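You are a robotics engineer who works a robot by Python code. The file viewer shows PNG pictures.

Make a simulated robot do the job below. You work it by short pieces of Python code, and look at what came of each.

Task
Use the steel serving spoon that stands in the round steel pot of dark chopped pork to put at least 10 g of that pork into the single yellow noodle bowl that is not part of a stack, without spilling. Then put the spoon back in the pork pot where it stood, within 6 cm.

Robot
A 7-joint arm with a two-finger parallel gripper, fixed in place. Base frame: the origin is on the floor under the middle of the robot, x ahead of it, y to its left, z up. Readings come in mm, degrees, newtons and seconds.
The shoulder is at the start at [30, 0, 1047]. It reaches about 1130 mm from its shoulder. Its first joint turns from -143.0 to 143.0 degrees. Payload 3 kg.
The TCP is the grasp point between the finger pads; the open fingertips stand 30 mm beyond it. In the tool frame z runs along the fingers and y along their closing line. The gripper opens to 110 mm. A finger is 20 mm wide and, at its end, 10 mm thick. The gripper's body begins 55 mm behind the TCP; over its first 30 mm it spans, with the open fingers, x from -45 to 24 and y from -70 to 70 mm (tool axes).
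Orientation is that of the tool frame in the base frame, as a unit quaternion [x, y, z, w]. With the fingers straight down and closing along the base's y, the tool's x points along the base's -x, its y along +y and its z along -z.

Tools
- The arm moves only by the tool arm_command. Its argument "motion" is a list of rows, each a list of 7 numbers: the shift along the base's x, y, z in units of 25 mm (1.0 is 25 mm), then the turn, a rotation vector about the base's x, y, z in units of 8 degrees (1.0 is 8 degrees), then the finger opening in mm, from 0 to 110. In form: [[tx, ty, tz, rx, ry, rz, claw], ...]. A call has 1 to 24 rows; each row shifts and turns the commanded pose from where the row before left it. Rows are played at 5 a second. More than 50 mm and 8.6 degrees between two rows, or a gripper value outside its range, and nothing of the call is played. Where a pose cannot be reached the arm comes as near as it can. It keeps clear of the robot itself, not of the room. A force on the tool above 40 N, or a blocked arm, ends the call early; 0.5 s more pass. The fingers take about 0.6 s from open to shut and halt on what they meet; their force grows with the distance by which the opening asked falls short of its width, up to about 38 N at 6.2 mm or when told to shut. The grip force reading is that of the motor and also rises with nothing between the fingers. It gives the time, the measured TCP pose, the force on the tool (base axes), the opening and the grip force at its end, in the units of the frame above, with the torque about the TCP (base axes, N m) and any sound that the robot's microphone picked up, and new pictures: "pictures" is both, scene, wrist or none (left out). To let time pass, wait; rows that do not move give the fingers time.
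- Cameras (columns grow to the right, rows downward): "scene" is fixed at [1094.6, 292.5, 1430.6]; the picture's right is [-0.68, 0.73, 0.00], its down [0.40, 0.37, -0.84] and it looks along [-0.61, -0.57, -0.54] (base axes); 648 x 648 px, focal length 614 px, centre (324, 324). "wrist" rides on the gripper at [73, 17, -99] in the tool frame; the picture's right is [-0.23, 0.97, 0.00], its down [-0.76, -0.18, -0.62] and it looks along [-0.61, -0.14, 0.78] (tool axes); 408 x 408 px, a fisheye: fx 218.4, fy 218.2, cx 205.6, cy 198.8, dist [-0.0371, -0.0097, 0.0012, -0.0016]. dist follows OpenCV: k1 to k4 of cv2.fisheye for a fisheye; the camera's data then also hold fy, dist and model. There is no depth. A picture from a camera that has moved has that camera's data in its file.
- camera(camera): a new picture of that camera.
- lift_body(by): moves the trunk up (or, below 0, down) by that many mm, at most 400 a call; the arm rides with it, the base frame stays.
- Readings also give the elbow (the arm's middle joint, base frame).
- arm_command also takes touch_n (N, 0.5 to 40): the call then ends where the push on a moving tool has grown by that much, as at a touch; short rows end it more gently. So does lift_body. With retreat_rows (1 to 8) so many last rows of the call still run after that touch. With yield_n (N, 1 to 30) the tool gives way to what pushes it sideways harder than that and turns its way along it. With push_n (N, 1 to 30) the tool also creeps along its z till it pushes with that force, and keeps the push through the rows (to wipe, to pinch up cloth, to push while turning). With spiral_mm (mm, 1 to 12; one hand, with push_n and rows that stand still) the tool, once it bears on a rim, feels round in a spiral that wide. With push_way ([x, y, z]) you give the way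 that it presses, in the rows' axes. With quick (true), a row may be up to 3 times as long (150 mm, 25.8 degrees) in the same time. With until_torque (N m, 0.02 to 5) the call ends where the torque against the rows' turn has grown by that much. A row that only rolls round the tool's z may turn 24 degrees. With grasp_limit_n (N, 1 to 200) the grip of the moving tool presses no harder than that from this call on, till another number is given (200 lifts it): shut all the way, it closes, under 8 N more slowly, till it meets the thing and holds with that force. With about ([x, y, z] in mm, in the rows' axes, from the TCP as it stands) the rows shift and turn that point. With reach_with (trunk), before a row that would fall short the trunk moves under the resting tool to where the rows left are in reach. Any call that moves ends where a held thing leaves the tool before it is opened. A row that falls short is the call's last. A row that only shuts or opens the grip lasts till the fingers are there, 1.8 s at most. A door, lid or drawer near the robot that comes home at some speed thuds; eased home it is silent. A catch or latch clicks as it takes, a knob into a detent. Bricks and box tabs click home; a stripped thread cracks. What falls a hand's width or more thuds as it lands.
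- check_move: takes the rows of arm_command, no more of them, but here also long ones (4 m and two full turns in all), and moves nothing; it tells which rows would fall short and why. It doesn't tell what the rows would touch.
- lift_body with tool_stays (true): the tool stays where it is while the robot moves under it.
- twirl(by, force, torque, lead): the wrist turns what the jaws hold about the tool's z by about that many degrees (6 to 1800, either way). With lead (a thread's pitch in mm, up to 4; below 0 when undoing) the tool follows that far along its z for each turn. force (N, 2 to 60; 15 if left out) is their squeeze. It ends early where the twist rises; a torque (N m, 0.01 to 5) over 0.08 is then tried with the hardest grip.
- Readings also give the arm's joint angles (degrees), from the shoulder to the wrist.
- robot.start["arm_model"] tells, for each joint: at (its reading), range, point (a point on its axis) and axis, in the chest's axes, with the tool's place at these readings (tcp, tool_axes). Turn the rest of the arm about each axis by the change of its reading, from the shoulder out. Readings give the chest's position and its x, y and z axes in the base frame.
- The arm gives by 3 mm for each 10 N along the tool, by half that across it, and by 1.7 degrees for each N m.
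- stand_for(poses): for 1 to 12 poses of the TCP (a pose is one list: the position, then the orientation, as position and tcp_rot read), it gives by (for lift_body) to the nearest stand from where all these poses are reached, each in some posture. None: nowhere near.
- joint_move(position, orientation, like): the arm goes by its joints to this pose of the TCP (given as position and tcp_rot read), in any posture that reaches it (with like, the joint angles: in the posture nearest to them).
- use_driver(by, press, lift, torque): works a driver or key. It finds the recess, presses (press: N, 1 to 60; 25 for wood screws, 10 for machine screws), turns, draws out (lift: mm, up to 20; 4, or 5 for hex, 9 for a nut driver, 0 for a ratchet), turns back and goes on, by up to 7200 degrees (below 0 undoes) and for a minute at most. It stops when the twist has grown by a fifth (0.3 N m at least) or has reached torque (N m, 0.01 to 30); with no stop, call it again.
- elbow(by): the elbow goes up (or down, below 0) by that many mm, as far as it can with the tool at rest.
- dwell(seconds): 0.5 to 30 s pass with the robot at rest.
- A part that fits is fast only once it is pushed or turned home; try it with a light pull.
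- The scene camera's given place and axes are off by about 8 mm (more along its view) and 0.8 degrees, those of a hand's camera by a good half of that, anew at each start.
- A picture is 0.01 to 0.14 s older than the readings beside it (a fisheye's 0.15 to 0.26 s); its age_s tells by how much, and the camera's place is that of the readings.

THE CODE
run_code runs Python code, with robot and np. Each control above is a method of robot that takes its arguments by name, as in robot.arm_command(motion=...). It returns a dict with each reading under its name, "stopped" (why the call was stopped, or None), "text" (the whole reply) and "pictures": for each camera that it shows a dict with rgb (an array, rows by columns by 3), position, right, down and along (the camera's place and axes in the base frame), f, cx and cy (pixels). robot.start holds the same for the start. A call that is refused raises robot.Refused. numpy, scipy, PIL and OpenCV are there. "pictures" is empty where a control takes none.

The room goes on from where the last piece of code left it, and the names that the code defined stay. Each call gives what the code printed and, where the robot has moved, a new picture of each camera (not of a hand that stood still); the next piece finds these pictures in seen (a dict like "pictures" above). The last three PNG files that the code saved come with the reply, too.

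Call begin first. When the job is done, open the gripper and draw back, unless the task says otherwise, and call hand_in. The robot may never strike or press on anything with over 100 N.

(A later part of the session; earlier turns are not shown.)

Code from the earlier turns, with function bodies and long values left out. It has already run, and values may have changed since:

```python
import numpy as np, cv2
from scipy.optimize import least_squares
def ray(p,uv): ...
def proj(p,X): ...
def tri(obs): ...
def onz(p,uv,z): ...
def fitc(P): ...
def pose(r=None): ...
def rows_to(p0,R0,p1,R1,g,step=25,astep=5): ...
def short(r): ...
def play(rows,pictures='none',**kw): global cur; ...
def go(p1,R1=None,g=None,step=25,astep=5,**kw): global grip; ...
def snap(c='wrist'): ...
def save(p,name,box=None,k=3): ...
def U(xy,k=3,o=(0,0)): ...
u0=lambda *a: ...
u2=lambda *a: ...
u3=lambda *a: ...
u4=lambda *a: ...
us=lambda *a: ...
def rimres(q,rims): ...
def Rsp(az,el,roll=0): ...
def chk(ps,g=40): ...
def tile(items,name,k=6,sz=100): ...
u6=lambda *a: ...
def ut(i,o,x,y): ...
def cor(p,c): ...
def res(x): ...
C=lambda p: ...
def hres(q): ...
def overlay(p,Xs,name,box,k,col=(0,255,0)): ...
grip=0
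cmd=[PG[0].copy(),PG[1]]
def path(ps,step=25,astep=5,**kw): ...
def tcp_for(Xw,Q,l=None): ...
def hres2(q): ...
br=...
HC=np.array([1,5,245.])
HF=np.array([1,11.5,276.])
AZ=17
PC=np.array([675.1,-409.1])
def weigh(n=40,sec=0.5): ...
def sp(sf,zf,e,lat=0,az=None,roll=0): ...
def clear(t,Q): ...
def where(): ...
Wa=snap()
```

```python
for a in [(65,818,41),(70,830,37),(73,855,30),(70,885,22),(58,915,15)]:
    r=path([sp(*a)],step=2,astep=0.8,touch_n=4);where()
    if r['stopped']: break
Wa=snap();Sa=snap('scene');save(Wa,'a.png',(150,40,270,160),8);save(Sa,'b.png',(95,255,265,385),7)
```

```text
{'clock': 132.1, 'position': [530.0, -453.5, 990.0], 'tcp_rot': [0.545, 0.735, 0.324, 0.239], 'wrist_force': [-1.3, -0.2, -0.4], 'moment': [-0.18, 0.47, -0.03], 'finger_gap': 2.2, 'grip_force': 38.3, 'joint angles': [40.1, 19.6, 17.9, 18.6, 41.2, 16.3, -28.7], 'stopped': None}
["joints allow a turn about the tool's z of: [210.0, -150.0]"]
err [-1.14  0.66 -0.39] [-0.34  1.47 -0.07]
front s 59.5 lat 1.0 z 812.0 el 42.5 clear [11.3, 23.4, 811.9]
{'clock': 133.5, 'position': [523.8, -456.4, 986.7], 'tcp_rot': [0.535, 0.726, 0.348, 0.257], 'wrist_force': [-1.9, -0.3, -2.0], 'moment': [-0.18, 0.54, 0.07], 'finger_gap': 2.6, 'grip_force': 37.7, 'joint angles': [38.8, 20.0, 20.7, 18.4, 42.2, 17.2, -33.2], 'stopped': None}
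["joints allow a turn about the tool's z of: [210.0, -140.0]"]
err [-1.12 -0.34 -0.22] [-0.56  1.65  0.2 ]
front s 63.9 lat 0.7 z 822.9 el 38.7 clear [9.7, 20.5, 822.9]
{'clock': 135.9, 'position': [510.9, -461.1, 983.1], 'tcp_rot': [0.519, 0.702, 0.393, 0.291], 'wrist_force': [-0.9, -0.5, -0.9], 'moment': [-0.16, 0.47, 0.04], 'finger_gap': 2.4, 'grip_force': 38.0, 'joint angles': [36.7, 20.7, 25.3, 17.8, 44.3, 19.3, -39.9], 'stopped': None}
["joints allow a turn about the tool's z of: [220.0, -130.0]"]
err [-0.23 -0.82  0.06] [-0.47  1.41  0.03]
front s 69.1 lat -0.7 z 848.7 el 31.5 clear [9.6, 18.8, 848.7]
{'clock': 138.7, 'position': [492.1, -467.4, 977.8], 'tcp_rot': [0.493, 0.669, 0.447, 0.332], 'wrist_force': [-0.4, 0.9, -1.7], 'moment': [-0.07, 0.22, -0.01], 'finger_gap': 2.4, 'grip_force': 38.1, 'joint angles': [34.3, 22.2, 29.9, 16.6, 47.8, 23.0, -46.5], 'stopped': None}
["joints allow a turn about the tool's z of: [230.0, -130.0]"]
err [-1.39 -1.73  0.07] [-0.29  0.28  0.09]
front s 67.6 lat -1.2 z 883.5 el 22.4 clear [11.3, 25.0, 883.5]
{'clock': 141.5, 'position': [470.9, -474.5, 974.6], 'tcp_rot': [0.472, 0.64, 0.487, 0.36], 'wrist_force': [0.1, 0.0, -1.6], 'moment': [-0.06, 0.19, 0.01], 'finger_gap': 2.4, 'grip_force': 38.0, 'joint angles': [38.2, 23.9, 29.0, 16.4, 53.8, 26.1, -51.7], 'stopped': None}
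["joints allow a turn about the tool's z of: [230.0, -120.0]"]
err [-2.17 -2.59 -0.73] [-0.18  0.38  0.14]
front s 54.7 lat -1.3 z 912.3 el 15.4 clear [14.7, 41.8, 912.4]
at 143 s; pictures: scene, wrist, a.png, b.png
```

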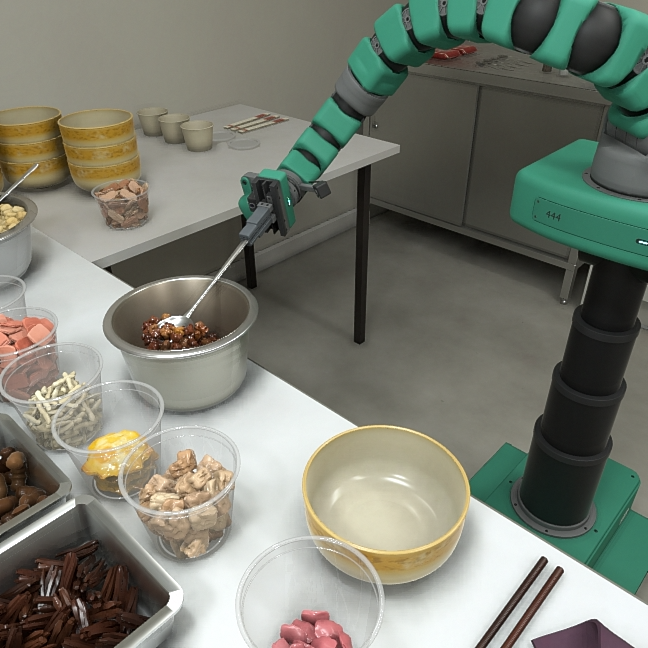

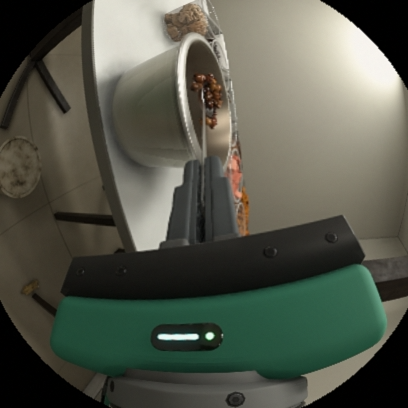

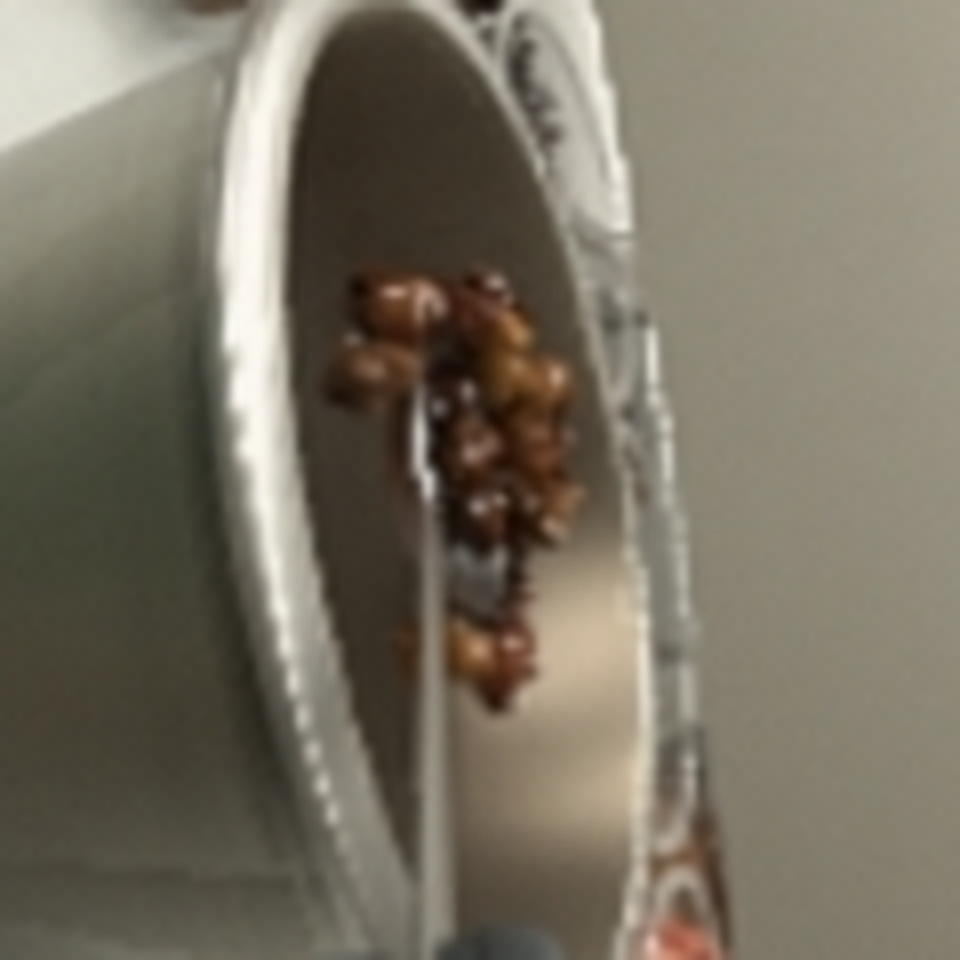

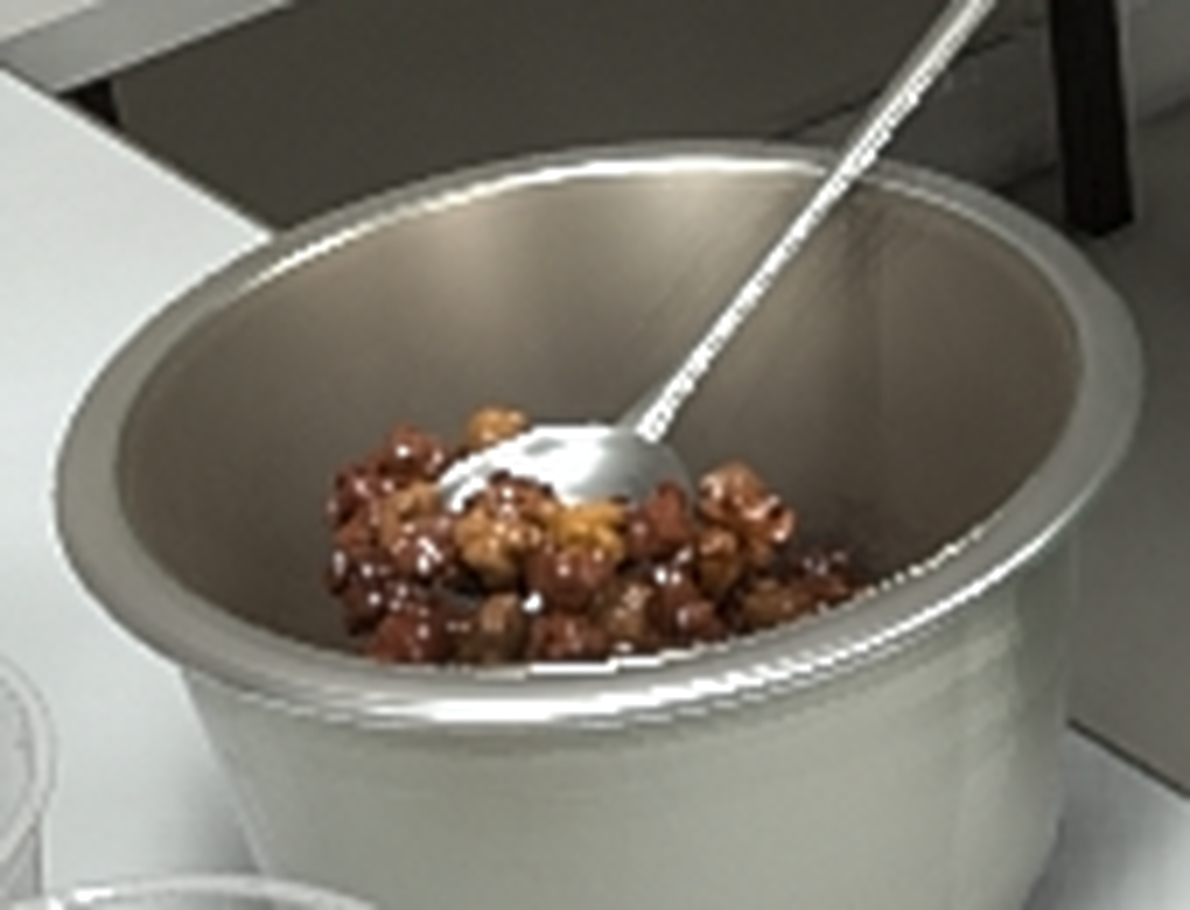

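```python
path([sp(42,935,12),sp(25,965,10)],step=2.5,astep=0.8);where()
Wa=snap();Sa=snap('scene')
weigh(40)
Wb=snap();Sb=snap('scene')
tile([(Sa,130,240),(Sb,130,240),(Wa,160,50),(Wb,160,50)],'a.png')
```

```text
{'clock': 147.1, 'position': [435.2, -485.1, 999.7], 'tcp_rot': [0.457, 0.617, 0.516, 0.38], 'wrist_force': [-0.3, 0.1, -1.2], 'moment': [-0.06, 0.18, 0.01], 'finger_gap': 2.4, 'grip_force': 38.1, 'joint angles': [43.0, 23.5, 29.1, 16.6, 52.7, 28.1, -52.4], 'stopped': None}
["joints allow a turn about the tool's z of: [230.0, -120.0]"]
err [-2.26 -2.3  -1.9 ] [0.06 0.33 0.08]
front s 22.0 lat -1.1 z 961.7 el 10.3 clear [43.5, 61.6, 959.9]
Fz g 90.8 +- 4.4 ; by moment at head g 82.5 +- 1.0 [ 0.04  0.03 -0.89] [-56.5  187.5    2.75]
at 170 s; pictures: scene, wrist, a.png
```

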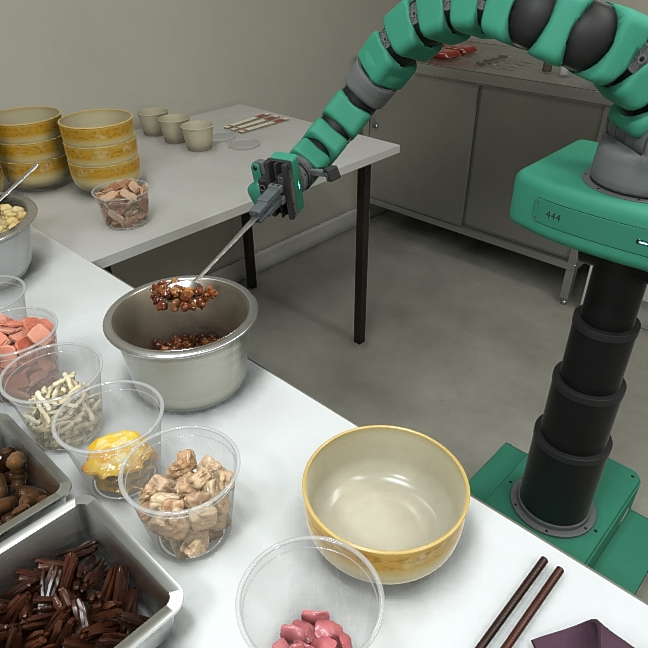

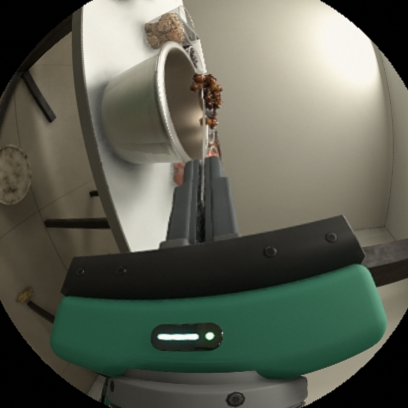

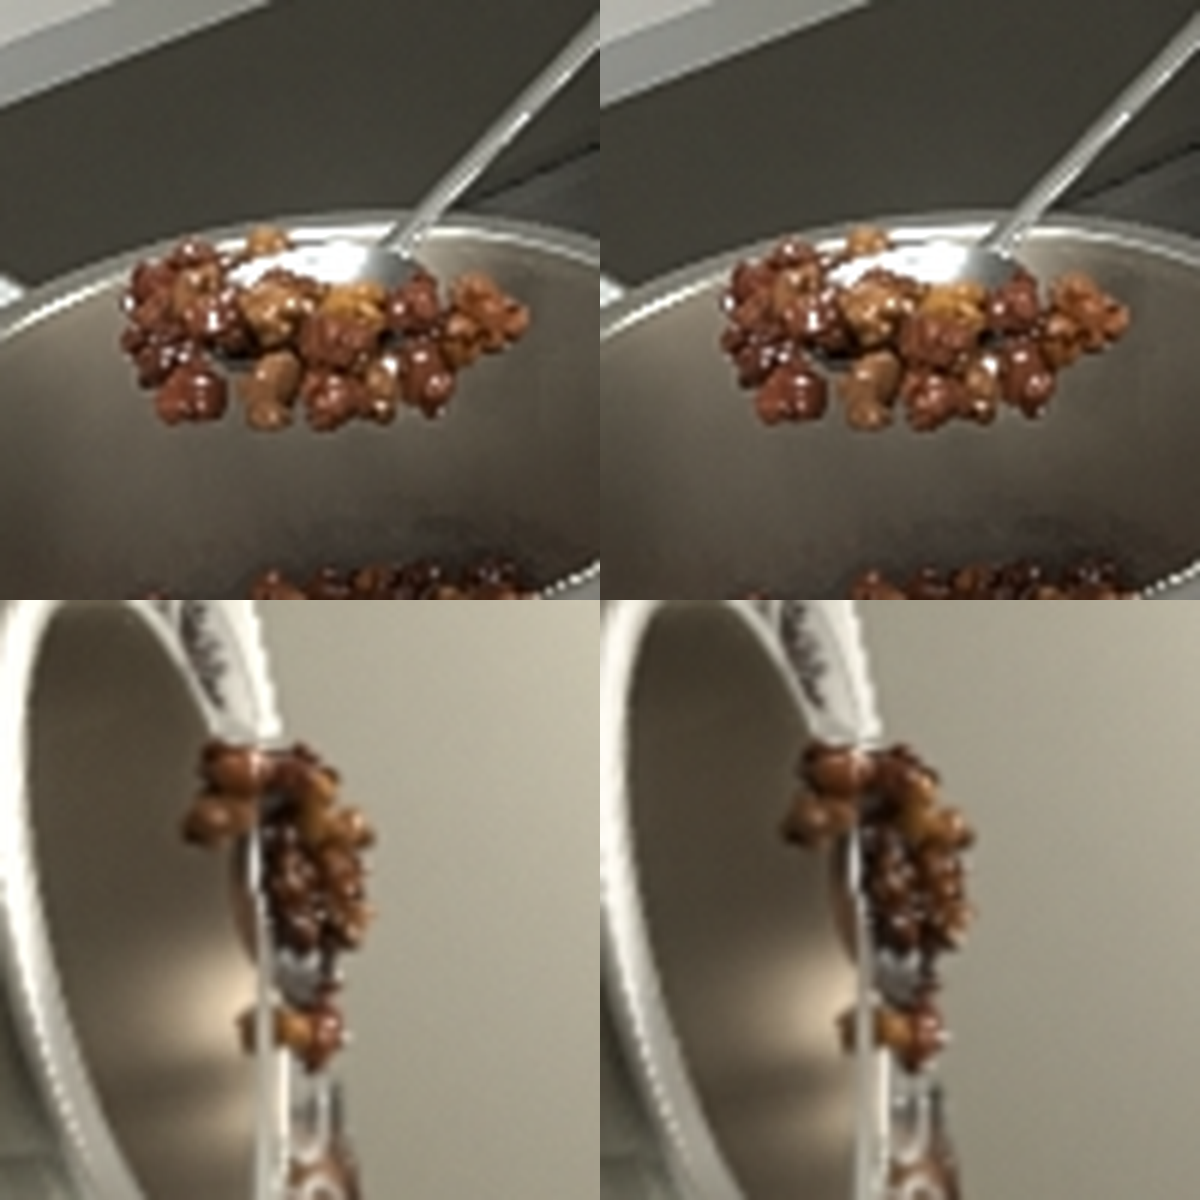

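```python
path([sp(28,945,10)],step=3);where()
def jig(v,n=4,**kw):
    v=np.array(v,float)/25;rows=[]
    for i in range(n): rows+=[list(v)+[0,0,0,0],list(-v)+[0,0,0,0]]
    return play([[float(x) for x in r] for r in rows]+[[0]*7]*3,**kw)
Wa=snap();Sa=snap('scene')
jig([0,0,10]);jig([-3,9,0]);jig([9,3,0])
robot.dwell(seconds=3)
Wb=snap();Sb=snap('scene')
tile([(Sa,130,250),(Sb,130,250),(Wa,160,50),(Wb,160,50)],'a.png')
```

```text
{'clock': 171.5, 'position': [440.1, -482.8, 979.7], 'tcp_rot': [0.457, 0.617, 0.516, 0.38], 'wrist_force': [0.0, -1.5, -0.6], 'moment': [-0.07, 0.2, 0.02], 'finger_gap': 2.4, 'grip_force': 37.6, 'joint angles': [43.6, 24.7, 27.8, 16.5, 55.9, 28.4, -54.4], 'stopped': None}
["joints allow a turn about the tool's z of: [230.0, -120.0]"]
err [-0.23 -0.88 -1.9 ] [0.06 0.33 0.08]
front s 27.3 lat -0.3 z 941.7 el 10.3 clear [24.8, 64.3, 939.9]
{'clock': 174.8, 'position': [440.4, -482.4, 981.9], 'tcp_rot': [0.457, 0.617, 0.516, 0.38], 'wrist_force': [0.2, 0.6, -0.8], 'moment': [-0.09, 0.19, 0.02], 'finger_gap': 2.4, 'grip_force': 38.6, 'joint angles': [43.0, 24.6, 28.2, 16.4, 55.6, 28.4, -54.2], 'stopped': None}
['mean force: [0.47, 0.06, -0.83]', "joints allow a turn about the tool's z of: [230.0, -120.0]"]
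{'clock': 177.1, 'position': [439.9, -482.7, 982.1], 'tcp_rot': [0.457, 0.617, 0.516, 0.38], 'wrist_force': [0.0, 0.2, -1.4], 'moment': [-0.04, 0.18, -0.08], 'finger_gap': 2.4, 'grip_force': 38.6, 'joint angles': [42.5, 24.7, 28.6, 16.3, 55.3, 28.5, -53.9], 'stopped': None}
['mean force: [0.09, -0.44, -0.86]', "joints allow a turn about the tool's z of: [230.0, -120.0]"]
{'clock': 179.5, 'position': [441.1, -481.7, 979.8], 'tcp_rot': [0.457, 0.617, 0.516, 0.38], 'wrist_force': [0.7, 0.1, -1.3], 'moment': [-0.04, 0.21, -0.01], 'finger_gap': 2.4, 'grip_force': 37.8, 'joint angles': [41.9, 24.7, 29.0, 16.2, 55.3, 28.6, -53.8], 'stopped': None}
['mean force: [-0.51, 0.2, -0.72]', "joints allow a turn about the tool's z of: [230.0, -120.0]"]
at 184 s; pictures: scene, wrist, a.png
```

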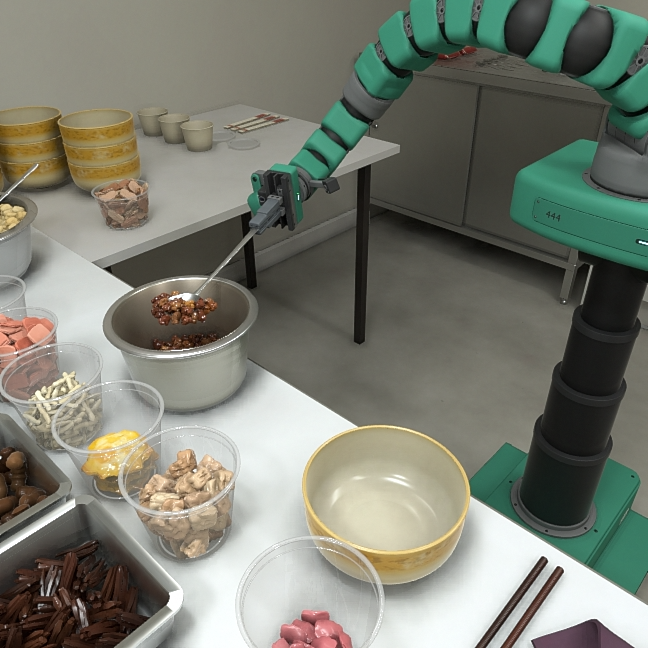

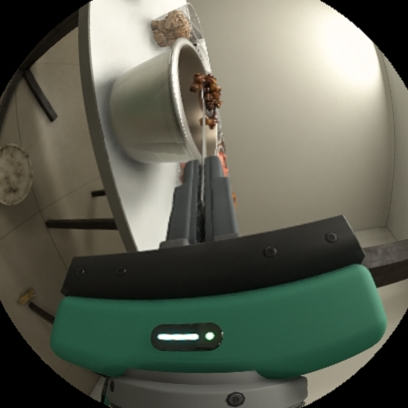

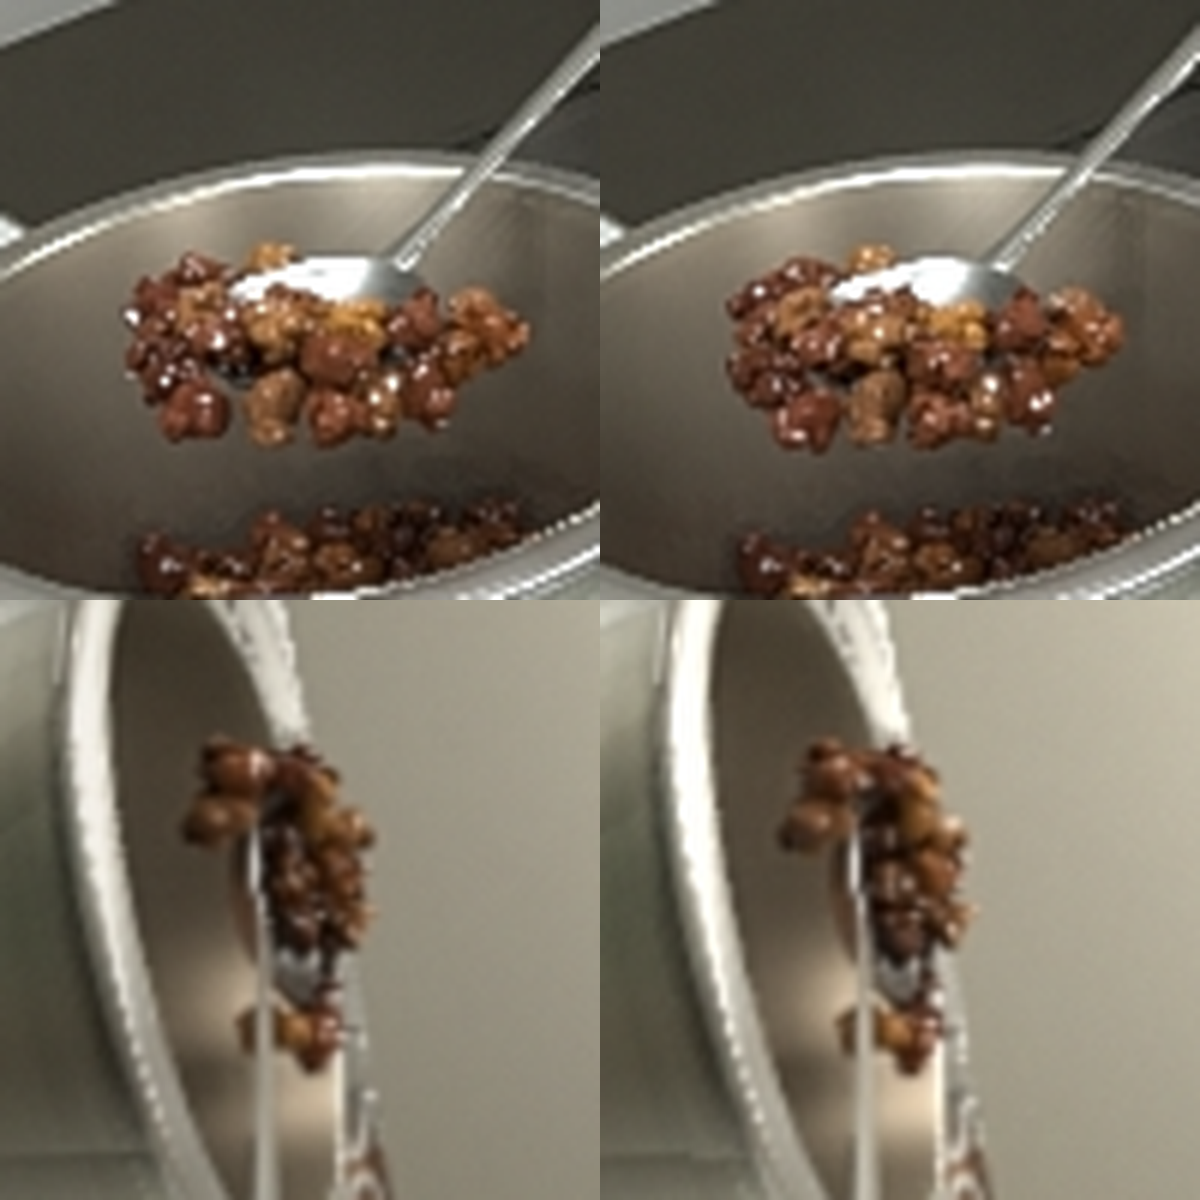

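```python
Wa,Sa=Wb,Sb
path([sp(28,940,10)],step=3);where()
jig([0,0,24],n=4)
robot.dwell(seconds=3)
Wb=snap();Sb=snap('scene')
tile([(Sa,130,250),(Sb,130,250),(Wa,160,50),(Wb,160,50)],'a.png')
def hp(X,az,e,roll=0):
    Q=Rsp(az,e,roll);return tcp_for(X,Q,HC),Q
for azb in (35,55,70):
    print(azb);chk([sp(28,985,10)]+[hp([675+22*u,-409+409*u,985-15*u],17+(azb-17)*u,10) for u in (0.25,0.5,0.75,1)]+[hp([697,0,900],azb,15),hp([697,0,860],azb,40),hp([697,0,850],azb,70),hp([697,0,850],azb,90),hp([697,0,850],azb,60,120)],0)
```

```text
{'clock': 184.3, 'position': [440.6, -483.5, 975.1], 'tcp_rot': [0.457, 0.617, 0.516, 0.379], 'wrist_force': [-0.5, 0.2, -0.4], 'moment': [-0.05, 0.21, 0.0], 'finger_gap': 2.4, 'grip_force': 37.7, 'joint angles': [41.7, 25.0, 29.0, 16.0, 55.8, 28.8, -53.9], 'stopped': None}
["joints allow a turn about the tool's z of: [230.0, -120.0]"]
err [ 0.27 -1.58 -1.5 ] [0.11 0.41 0.14]
front s 27.6 lat -0.8 z 936.8 el 10.4 clear [20.2, 63.8, 935.1]
{'clock': 186.7, 'position': [437.8, -480.3, 976.2], 'tcp_rot': [0.456, 0.618, 0.514, 0.381], 'wrist_force': [-0.9, 0.3, -1.2], 'moment': [-0.07, 0.16, 0.02], 'finger_gap': 2.4, 'grip_force': 38.3, 'joint angles': [42.2, 24.3, 29.1, 16.4, 54.3, 28.3, -54.2], 'stopped': None}
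['mean force: [0.17, 0.15, -1.22]', "joints allow a turn about the tool's z of: [230.0, -120.0]"]
35
every row is in reach
55
every row is in reach
70
every row is in reach
at 191 s; pictures: scene, wrist, a.png
```

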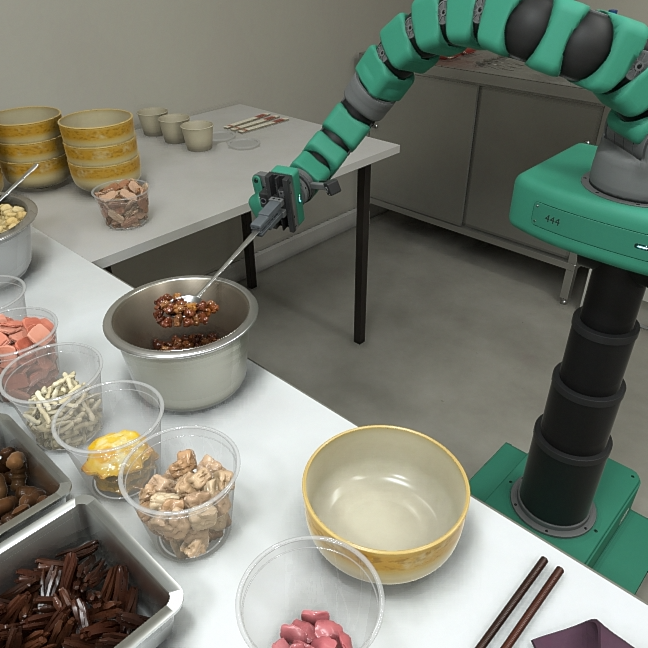

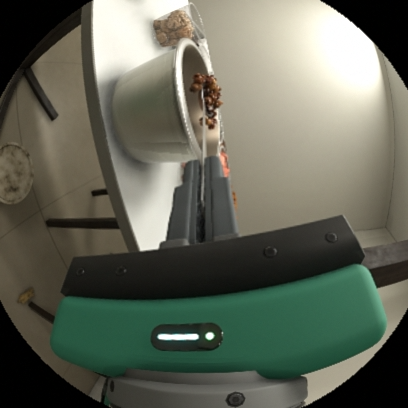

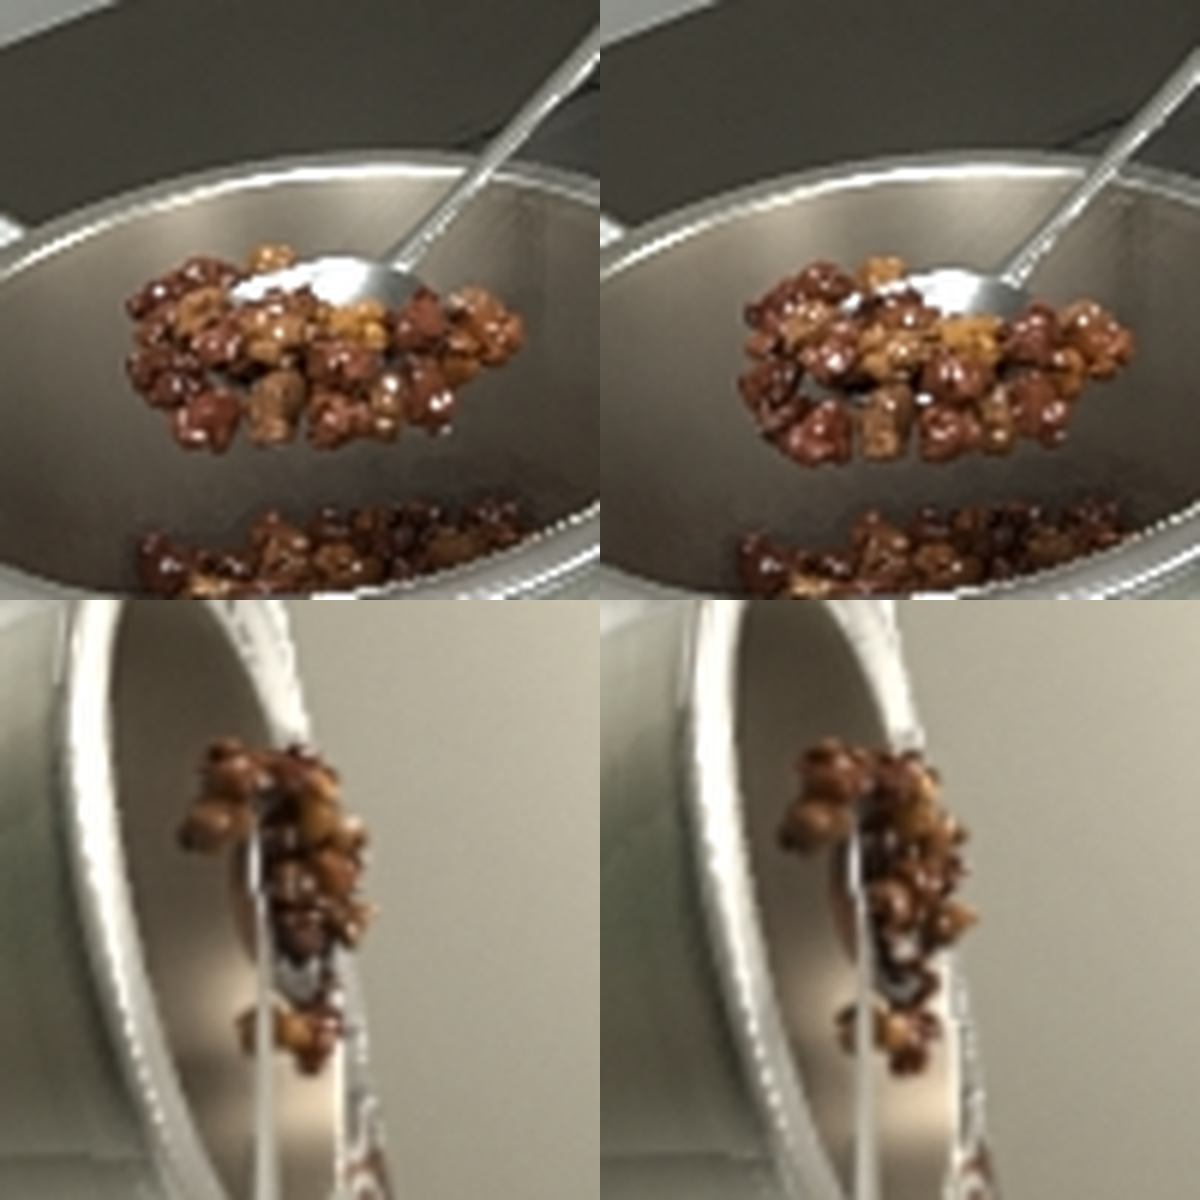

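```python
def smooth(fn,n=24,**kw):
    p0,R0=cmd;rows=[]
    for i in range(1,n+1):
        u=i/n;u=u*u*(3-2*u);p,Q=fn(u)
        rows.append([float(x) for x in list((p-p0)/25)+list((Q*R0.inv()).as_rotvec(degrees=True)/8)+[grip]]);p0,R0=p,Q
    c=robot.check_move(motion=rows[:24])['text']
    if 'every row' not in c: print(c);return None
    r=play(rows,**kw)
    cmd[:]=pose() if r['stopped'] else [p0,R0]
    t,Q=pose();print('head',t+Q.apply(HC));return r
X0=cmd[0]+cmd[1].apply(HC);X1=np.array([675,-409,982.])
smooth(lambda u:hp(X0+(X1-X0)*u,17,10),10)
X2=np.array([695,-2,965.])
smooth(lambda u:hp(X1+(X2-X1)*np.array([u,u,u**3]),17+28*u,10),24)
Wb=snap();Sb=snap('scene');save(Sb,'a.png',(280,330,500,600),5)
```

```text
{'clock': 193.2, 'position': [443.8, -481.0, 1018.2], 'tcp_rot': [0.456, 0.618, 0.515, 0.38], 'wrist_force': [0.1, 0.1, -0.6], 'moment': [-0.03, 0.15, 0.01], 'finger_gap': 2.4, 'grip_force': 37.5, 'joint angles': [43.7, 22.1, 28.9, 17.4, 51.0, 27.2, -51.2], 'stopped': None}
["joints allow a turn about the tool's z of: [230.0, -120.0]"]
head [ 674.63 -408.7   978.94]
{'clock': 198.5, 'position': [522.8, -174.8, 1002.4], 'tcp_rot': [0.292, 0.71, 0.592, 0.244], 'wrist_force': [0.2, -0.2, -1.3], 'moment': [-0.14, 0.15, -0.01], 'finger_gap': 2.4, 'grip_force': 37.6, 'joint angles': [31.4, 20.0, 27.8, 25.5, 43.8, 21.8, -68.3], 'stopped': None}
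["joints allow a turn about the tool's z of: [250.0, -110.0]"]
head [692.42  -2.3  963.35]
at 199 s; pictures: scene, wrist, a.png
```

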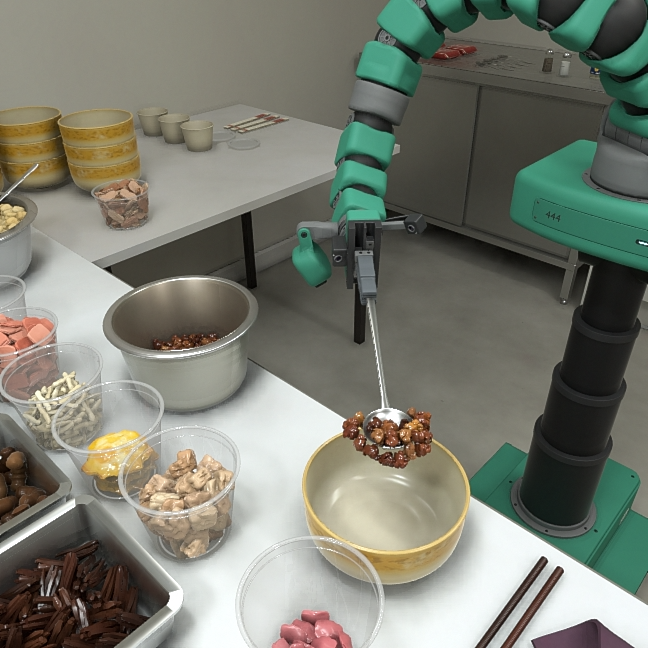

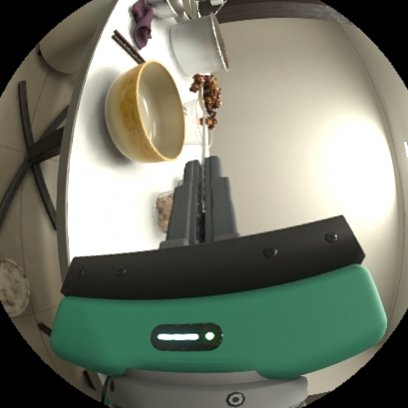

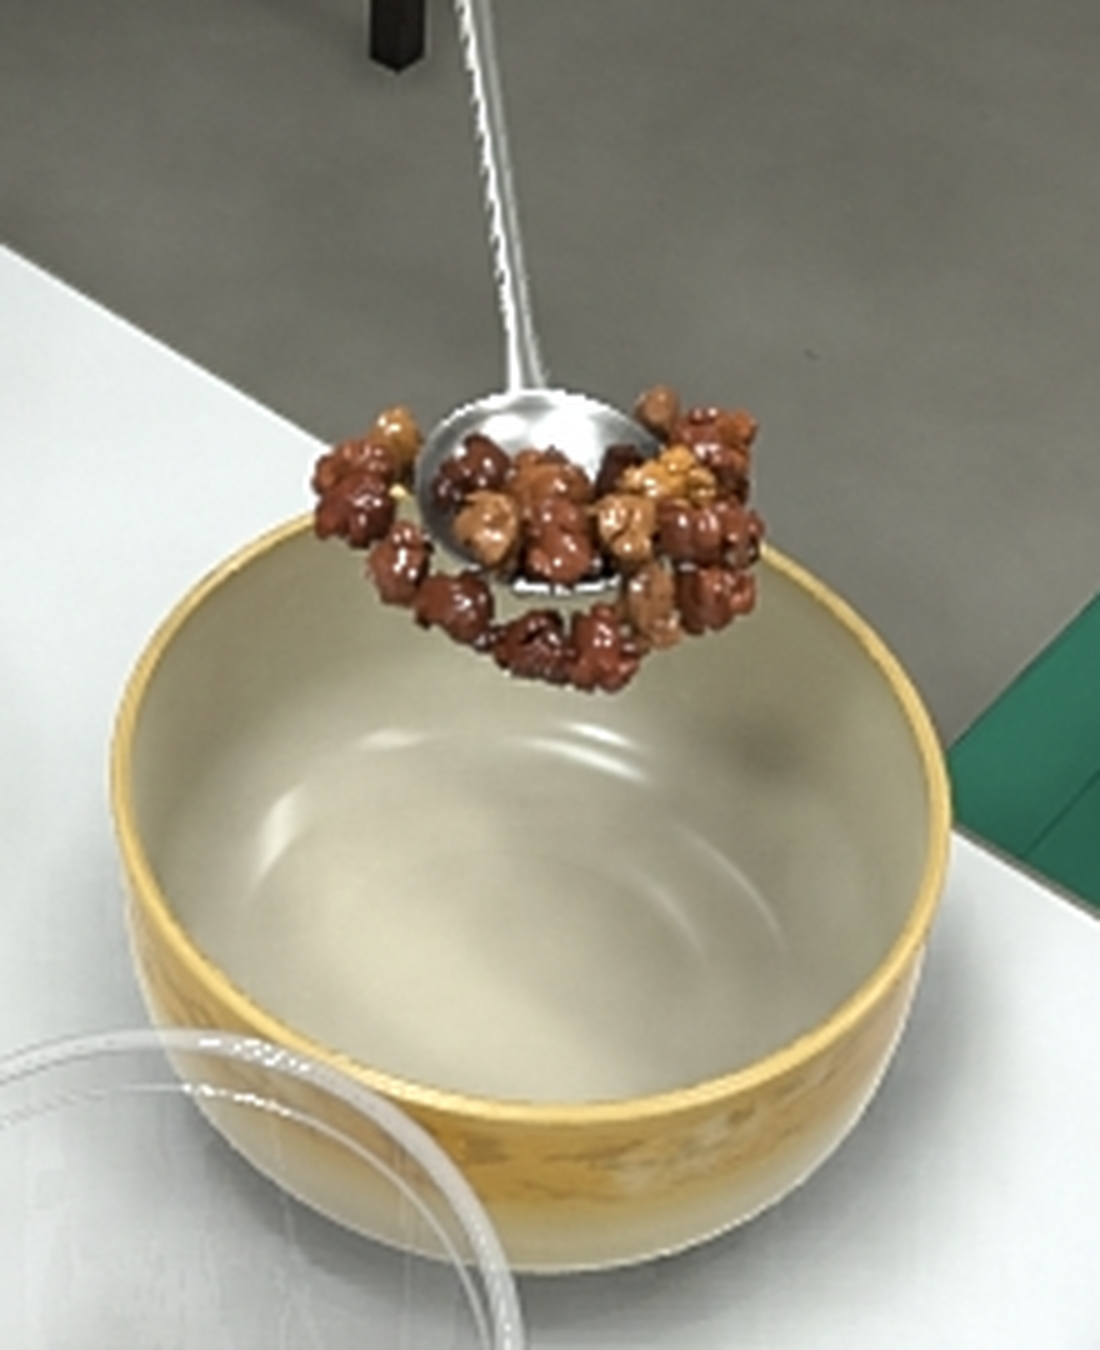

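```python
br.append((Wb,[np.array(a,float) for a in [(153,61),(168,71),(180,94),(185,125),(182,150),(170,160),(150,142),(138,112),(137,85),(143,67)]]))
b=least_squares(rimres,[690,10,900,95],args=([(C(p),u) for p,u in br],));print(b.x,b.fun.std());BOWL=b.x
X3=np.array([BOWL[0],BOWL[1],905.])
smooth(lambda u:hp(X2+(X3-X2)*u,45,10+8*u),12)
X4=np.array([BOWL[0],BOWL[1],868.])
smooth(lambda u:hp(X3+(X4-X3)*min(1,1.5*u),45,18+42*u),24)
Wb=snap();Sb=snap('scene');save(Sb,'a.png',(280,380,500,600),5);save(Wb,'b.png',(130,20,290,180),7)
```

```text
[697.1   -0.73 888.52  92.92] 2.4877821390841417
{'clock': 202.0, 'position': [531.4, -167.7, 976.6], 'tcp_rot': [0.31, 0.748, 0.543, 0.224], 'wrist_force': [0.1, -0.3, -0.8], 'moment': [-0.1, 0.15, 0.0], 'finger_gap': 2.4, 'grip_force': 38.6, 'joint angles': [29.6, 19.7, 27.1, 25.9, 44.1, 18.9, -67.4], 'stopped': None}
["joints allow a turn about the tool's z of: [250.0, -110.0]"]
head [696.27  -1.01 905.31]
{'clock': 207.0, 'position': [607.3, -92.0, 1076.0], 'tcp_rot': [0.368, 0.894, 0.236, 0.096], 'wrist_force': [0.1, 0.5, -0.3], 'moment': [-0.06, 0.04, 0.01], 'finger_gap': 2.1, 'grip_force': 38.0, 'joint angles': [24.8, 11.8, -4.7, 25.1, 54.3, 14.4, -14.6], 'stopped': None}
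["joints allow a turn about the tool's z of: [190.0, -200.0]"]
head [694.3   -2.1  865.29]
at 208 s; pictures: scene, wrist, a.png, b.png
```

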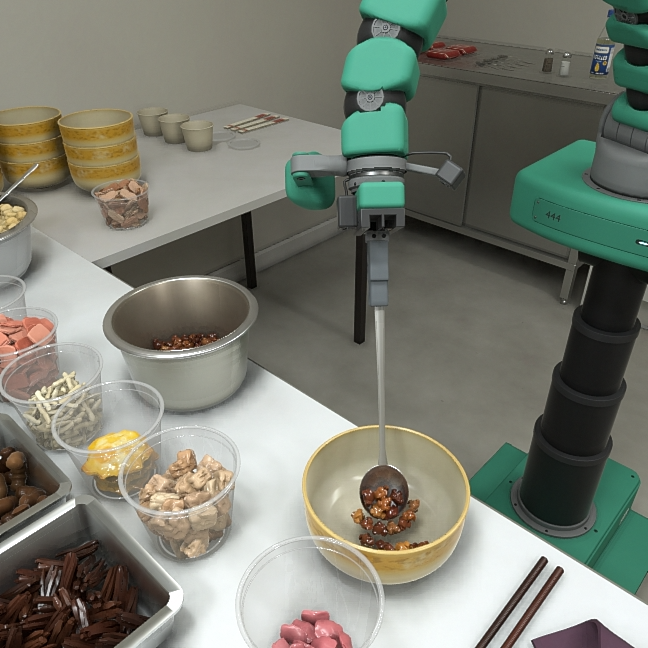

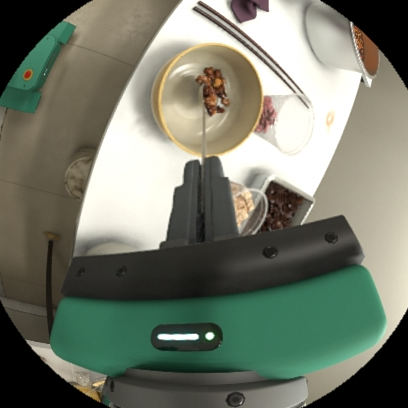

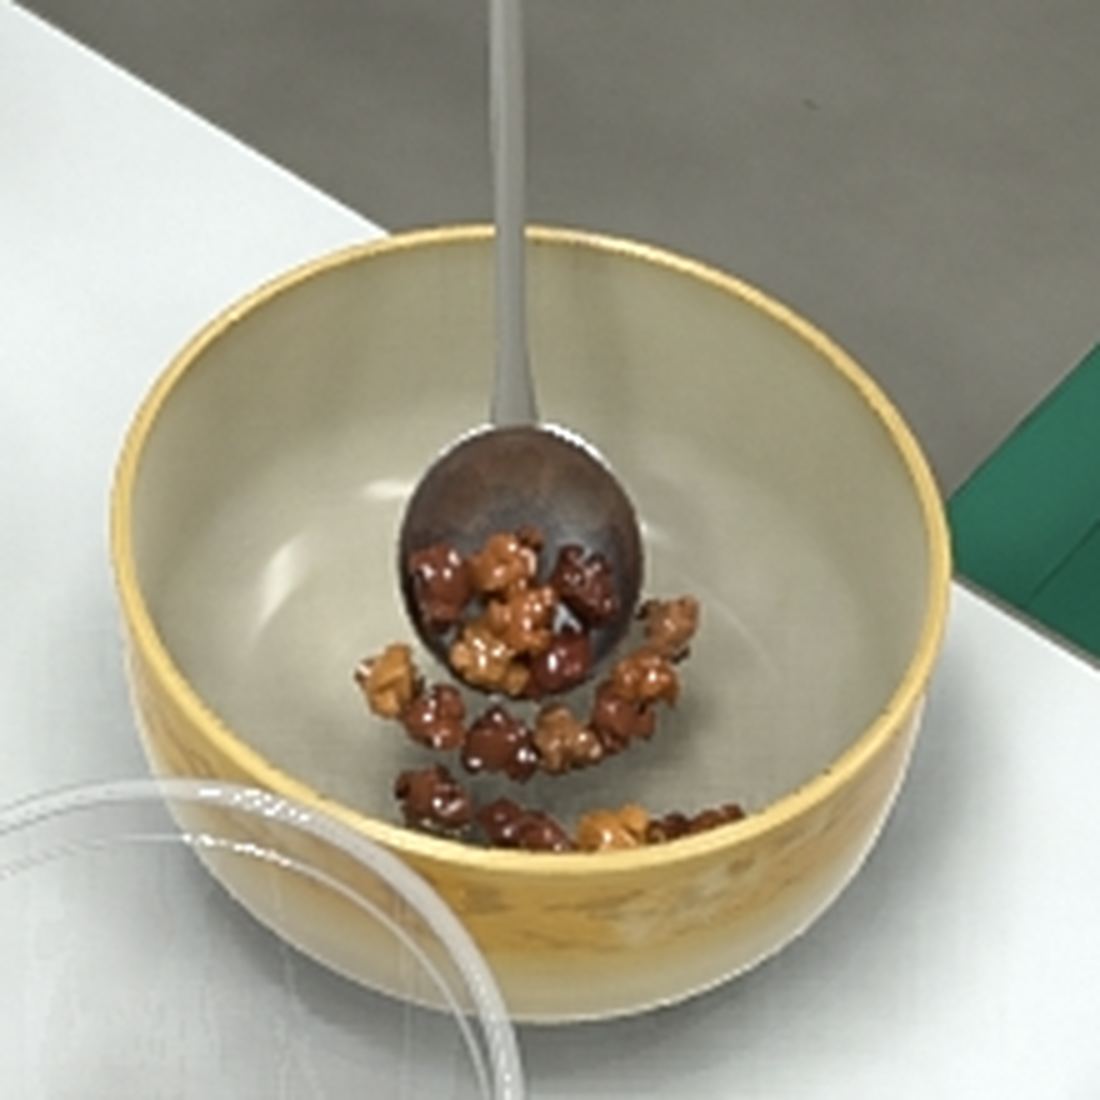

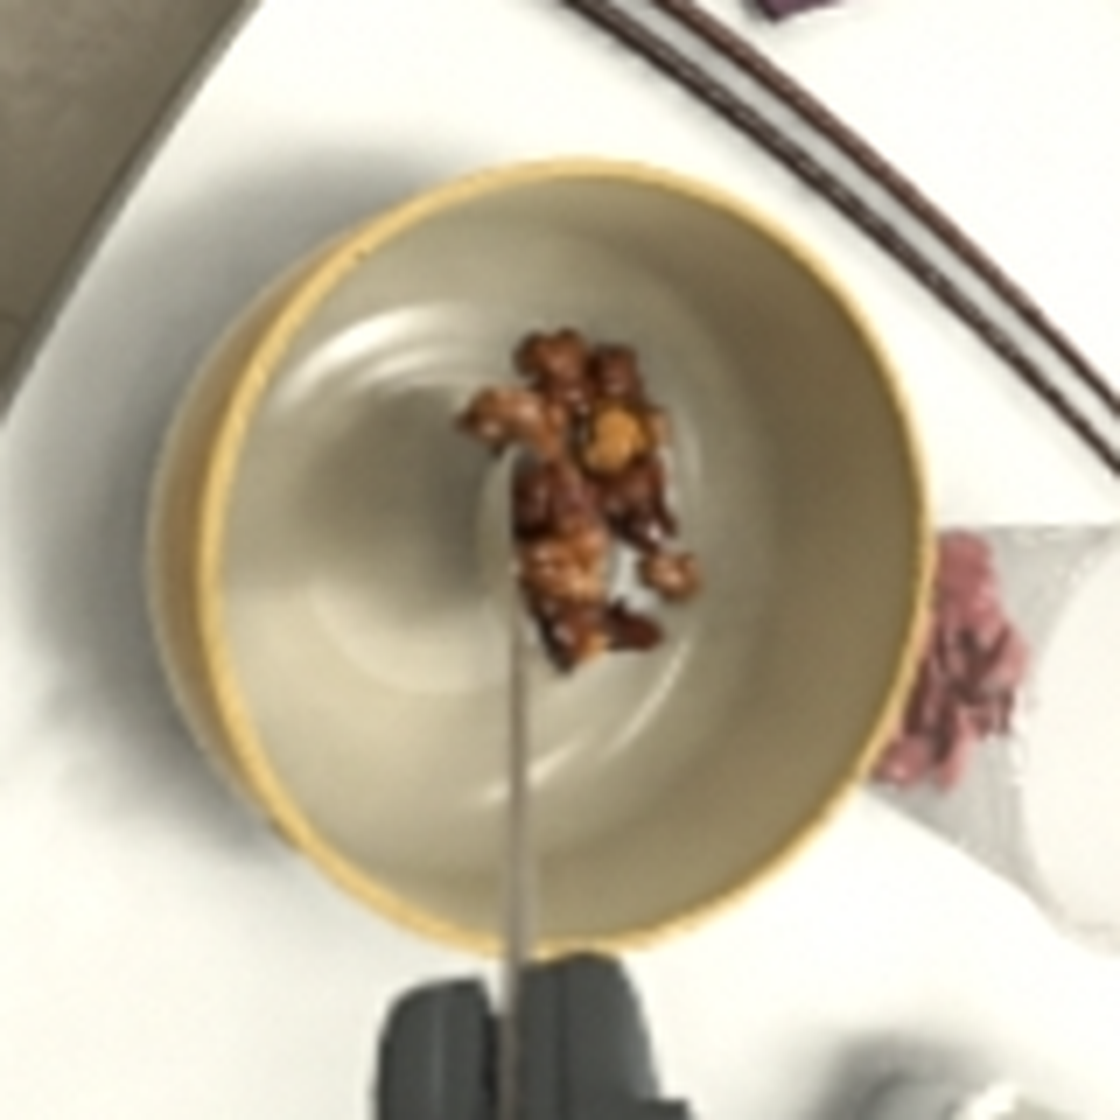

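```python
X5=np.array([BOWL[0]-4,BOWL[1]-4,880.])
smooth(lambda u:hp(X4+(X5-X4)*u,45,60+35*u),24)
Sa=snap('scene');Wa=snap()
jig([0,0,20],n=5)
robot.dwell(seconds=1)
Wb=snap();Sb=snap('scene')
tile([(Sa,300,420),(Sb,300,420)],'a.png',k=4,sz=170);tile([(Wa,140,30),(Wb,140,30)],'b.png',k=5,sz=140)
```

```text
{'clock': 213.2, 'position': [705.6, 3.9, 1124.6], 'tcp_rot': [0.381, 0.924, -0.04, -0.017], 'wrist_force': [-1.1, -1.5, -0.8], 'moment': [-0.01, 0.0, -0.01], 'finger_gap': 2.0, 'grip_force': 38.5, 'joint angles': [29.6, 21.0, -20.1, 3.5, 14.4, 33.7, 53.9], 'stopped': None}
["joints allow a turn about the tool's z of: [120.0, -230.0]"]
head [693.25  -6.79 880.09]
{'clock': 216.9, 'position': [706.8, 6.1, 1123.0], 'tcp_rot': [0.381, 0.923, -0.043, -0.018], 'wrist_force': [0.0, -0.7, -0.6], 'moment': [0.02, -0.03, 0.0], 'finger_gap': 2.5, 'grip_force': 38.3, 'joint angles': [24.4, 20.5, -17.3, 5.1, 12.5, 32.6, 52.3], 'stopped': None}
['mean force: [0.7, 0.0, -0.93]', "joints allow a turn about the tool's z of: [120.0, -230.0]"]
at 219 s; pictures: scene, wrist, a.png, b.png
```

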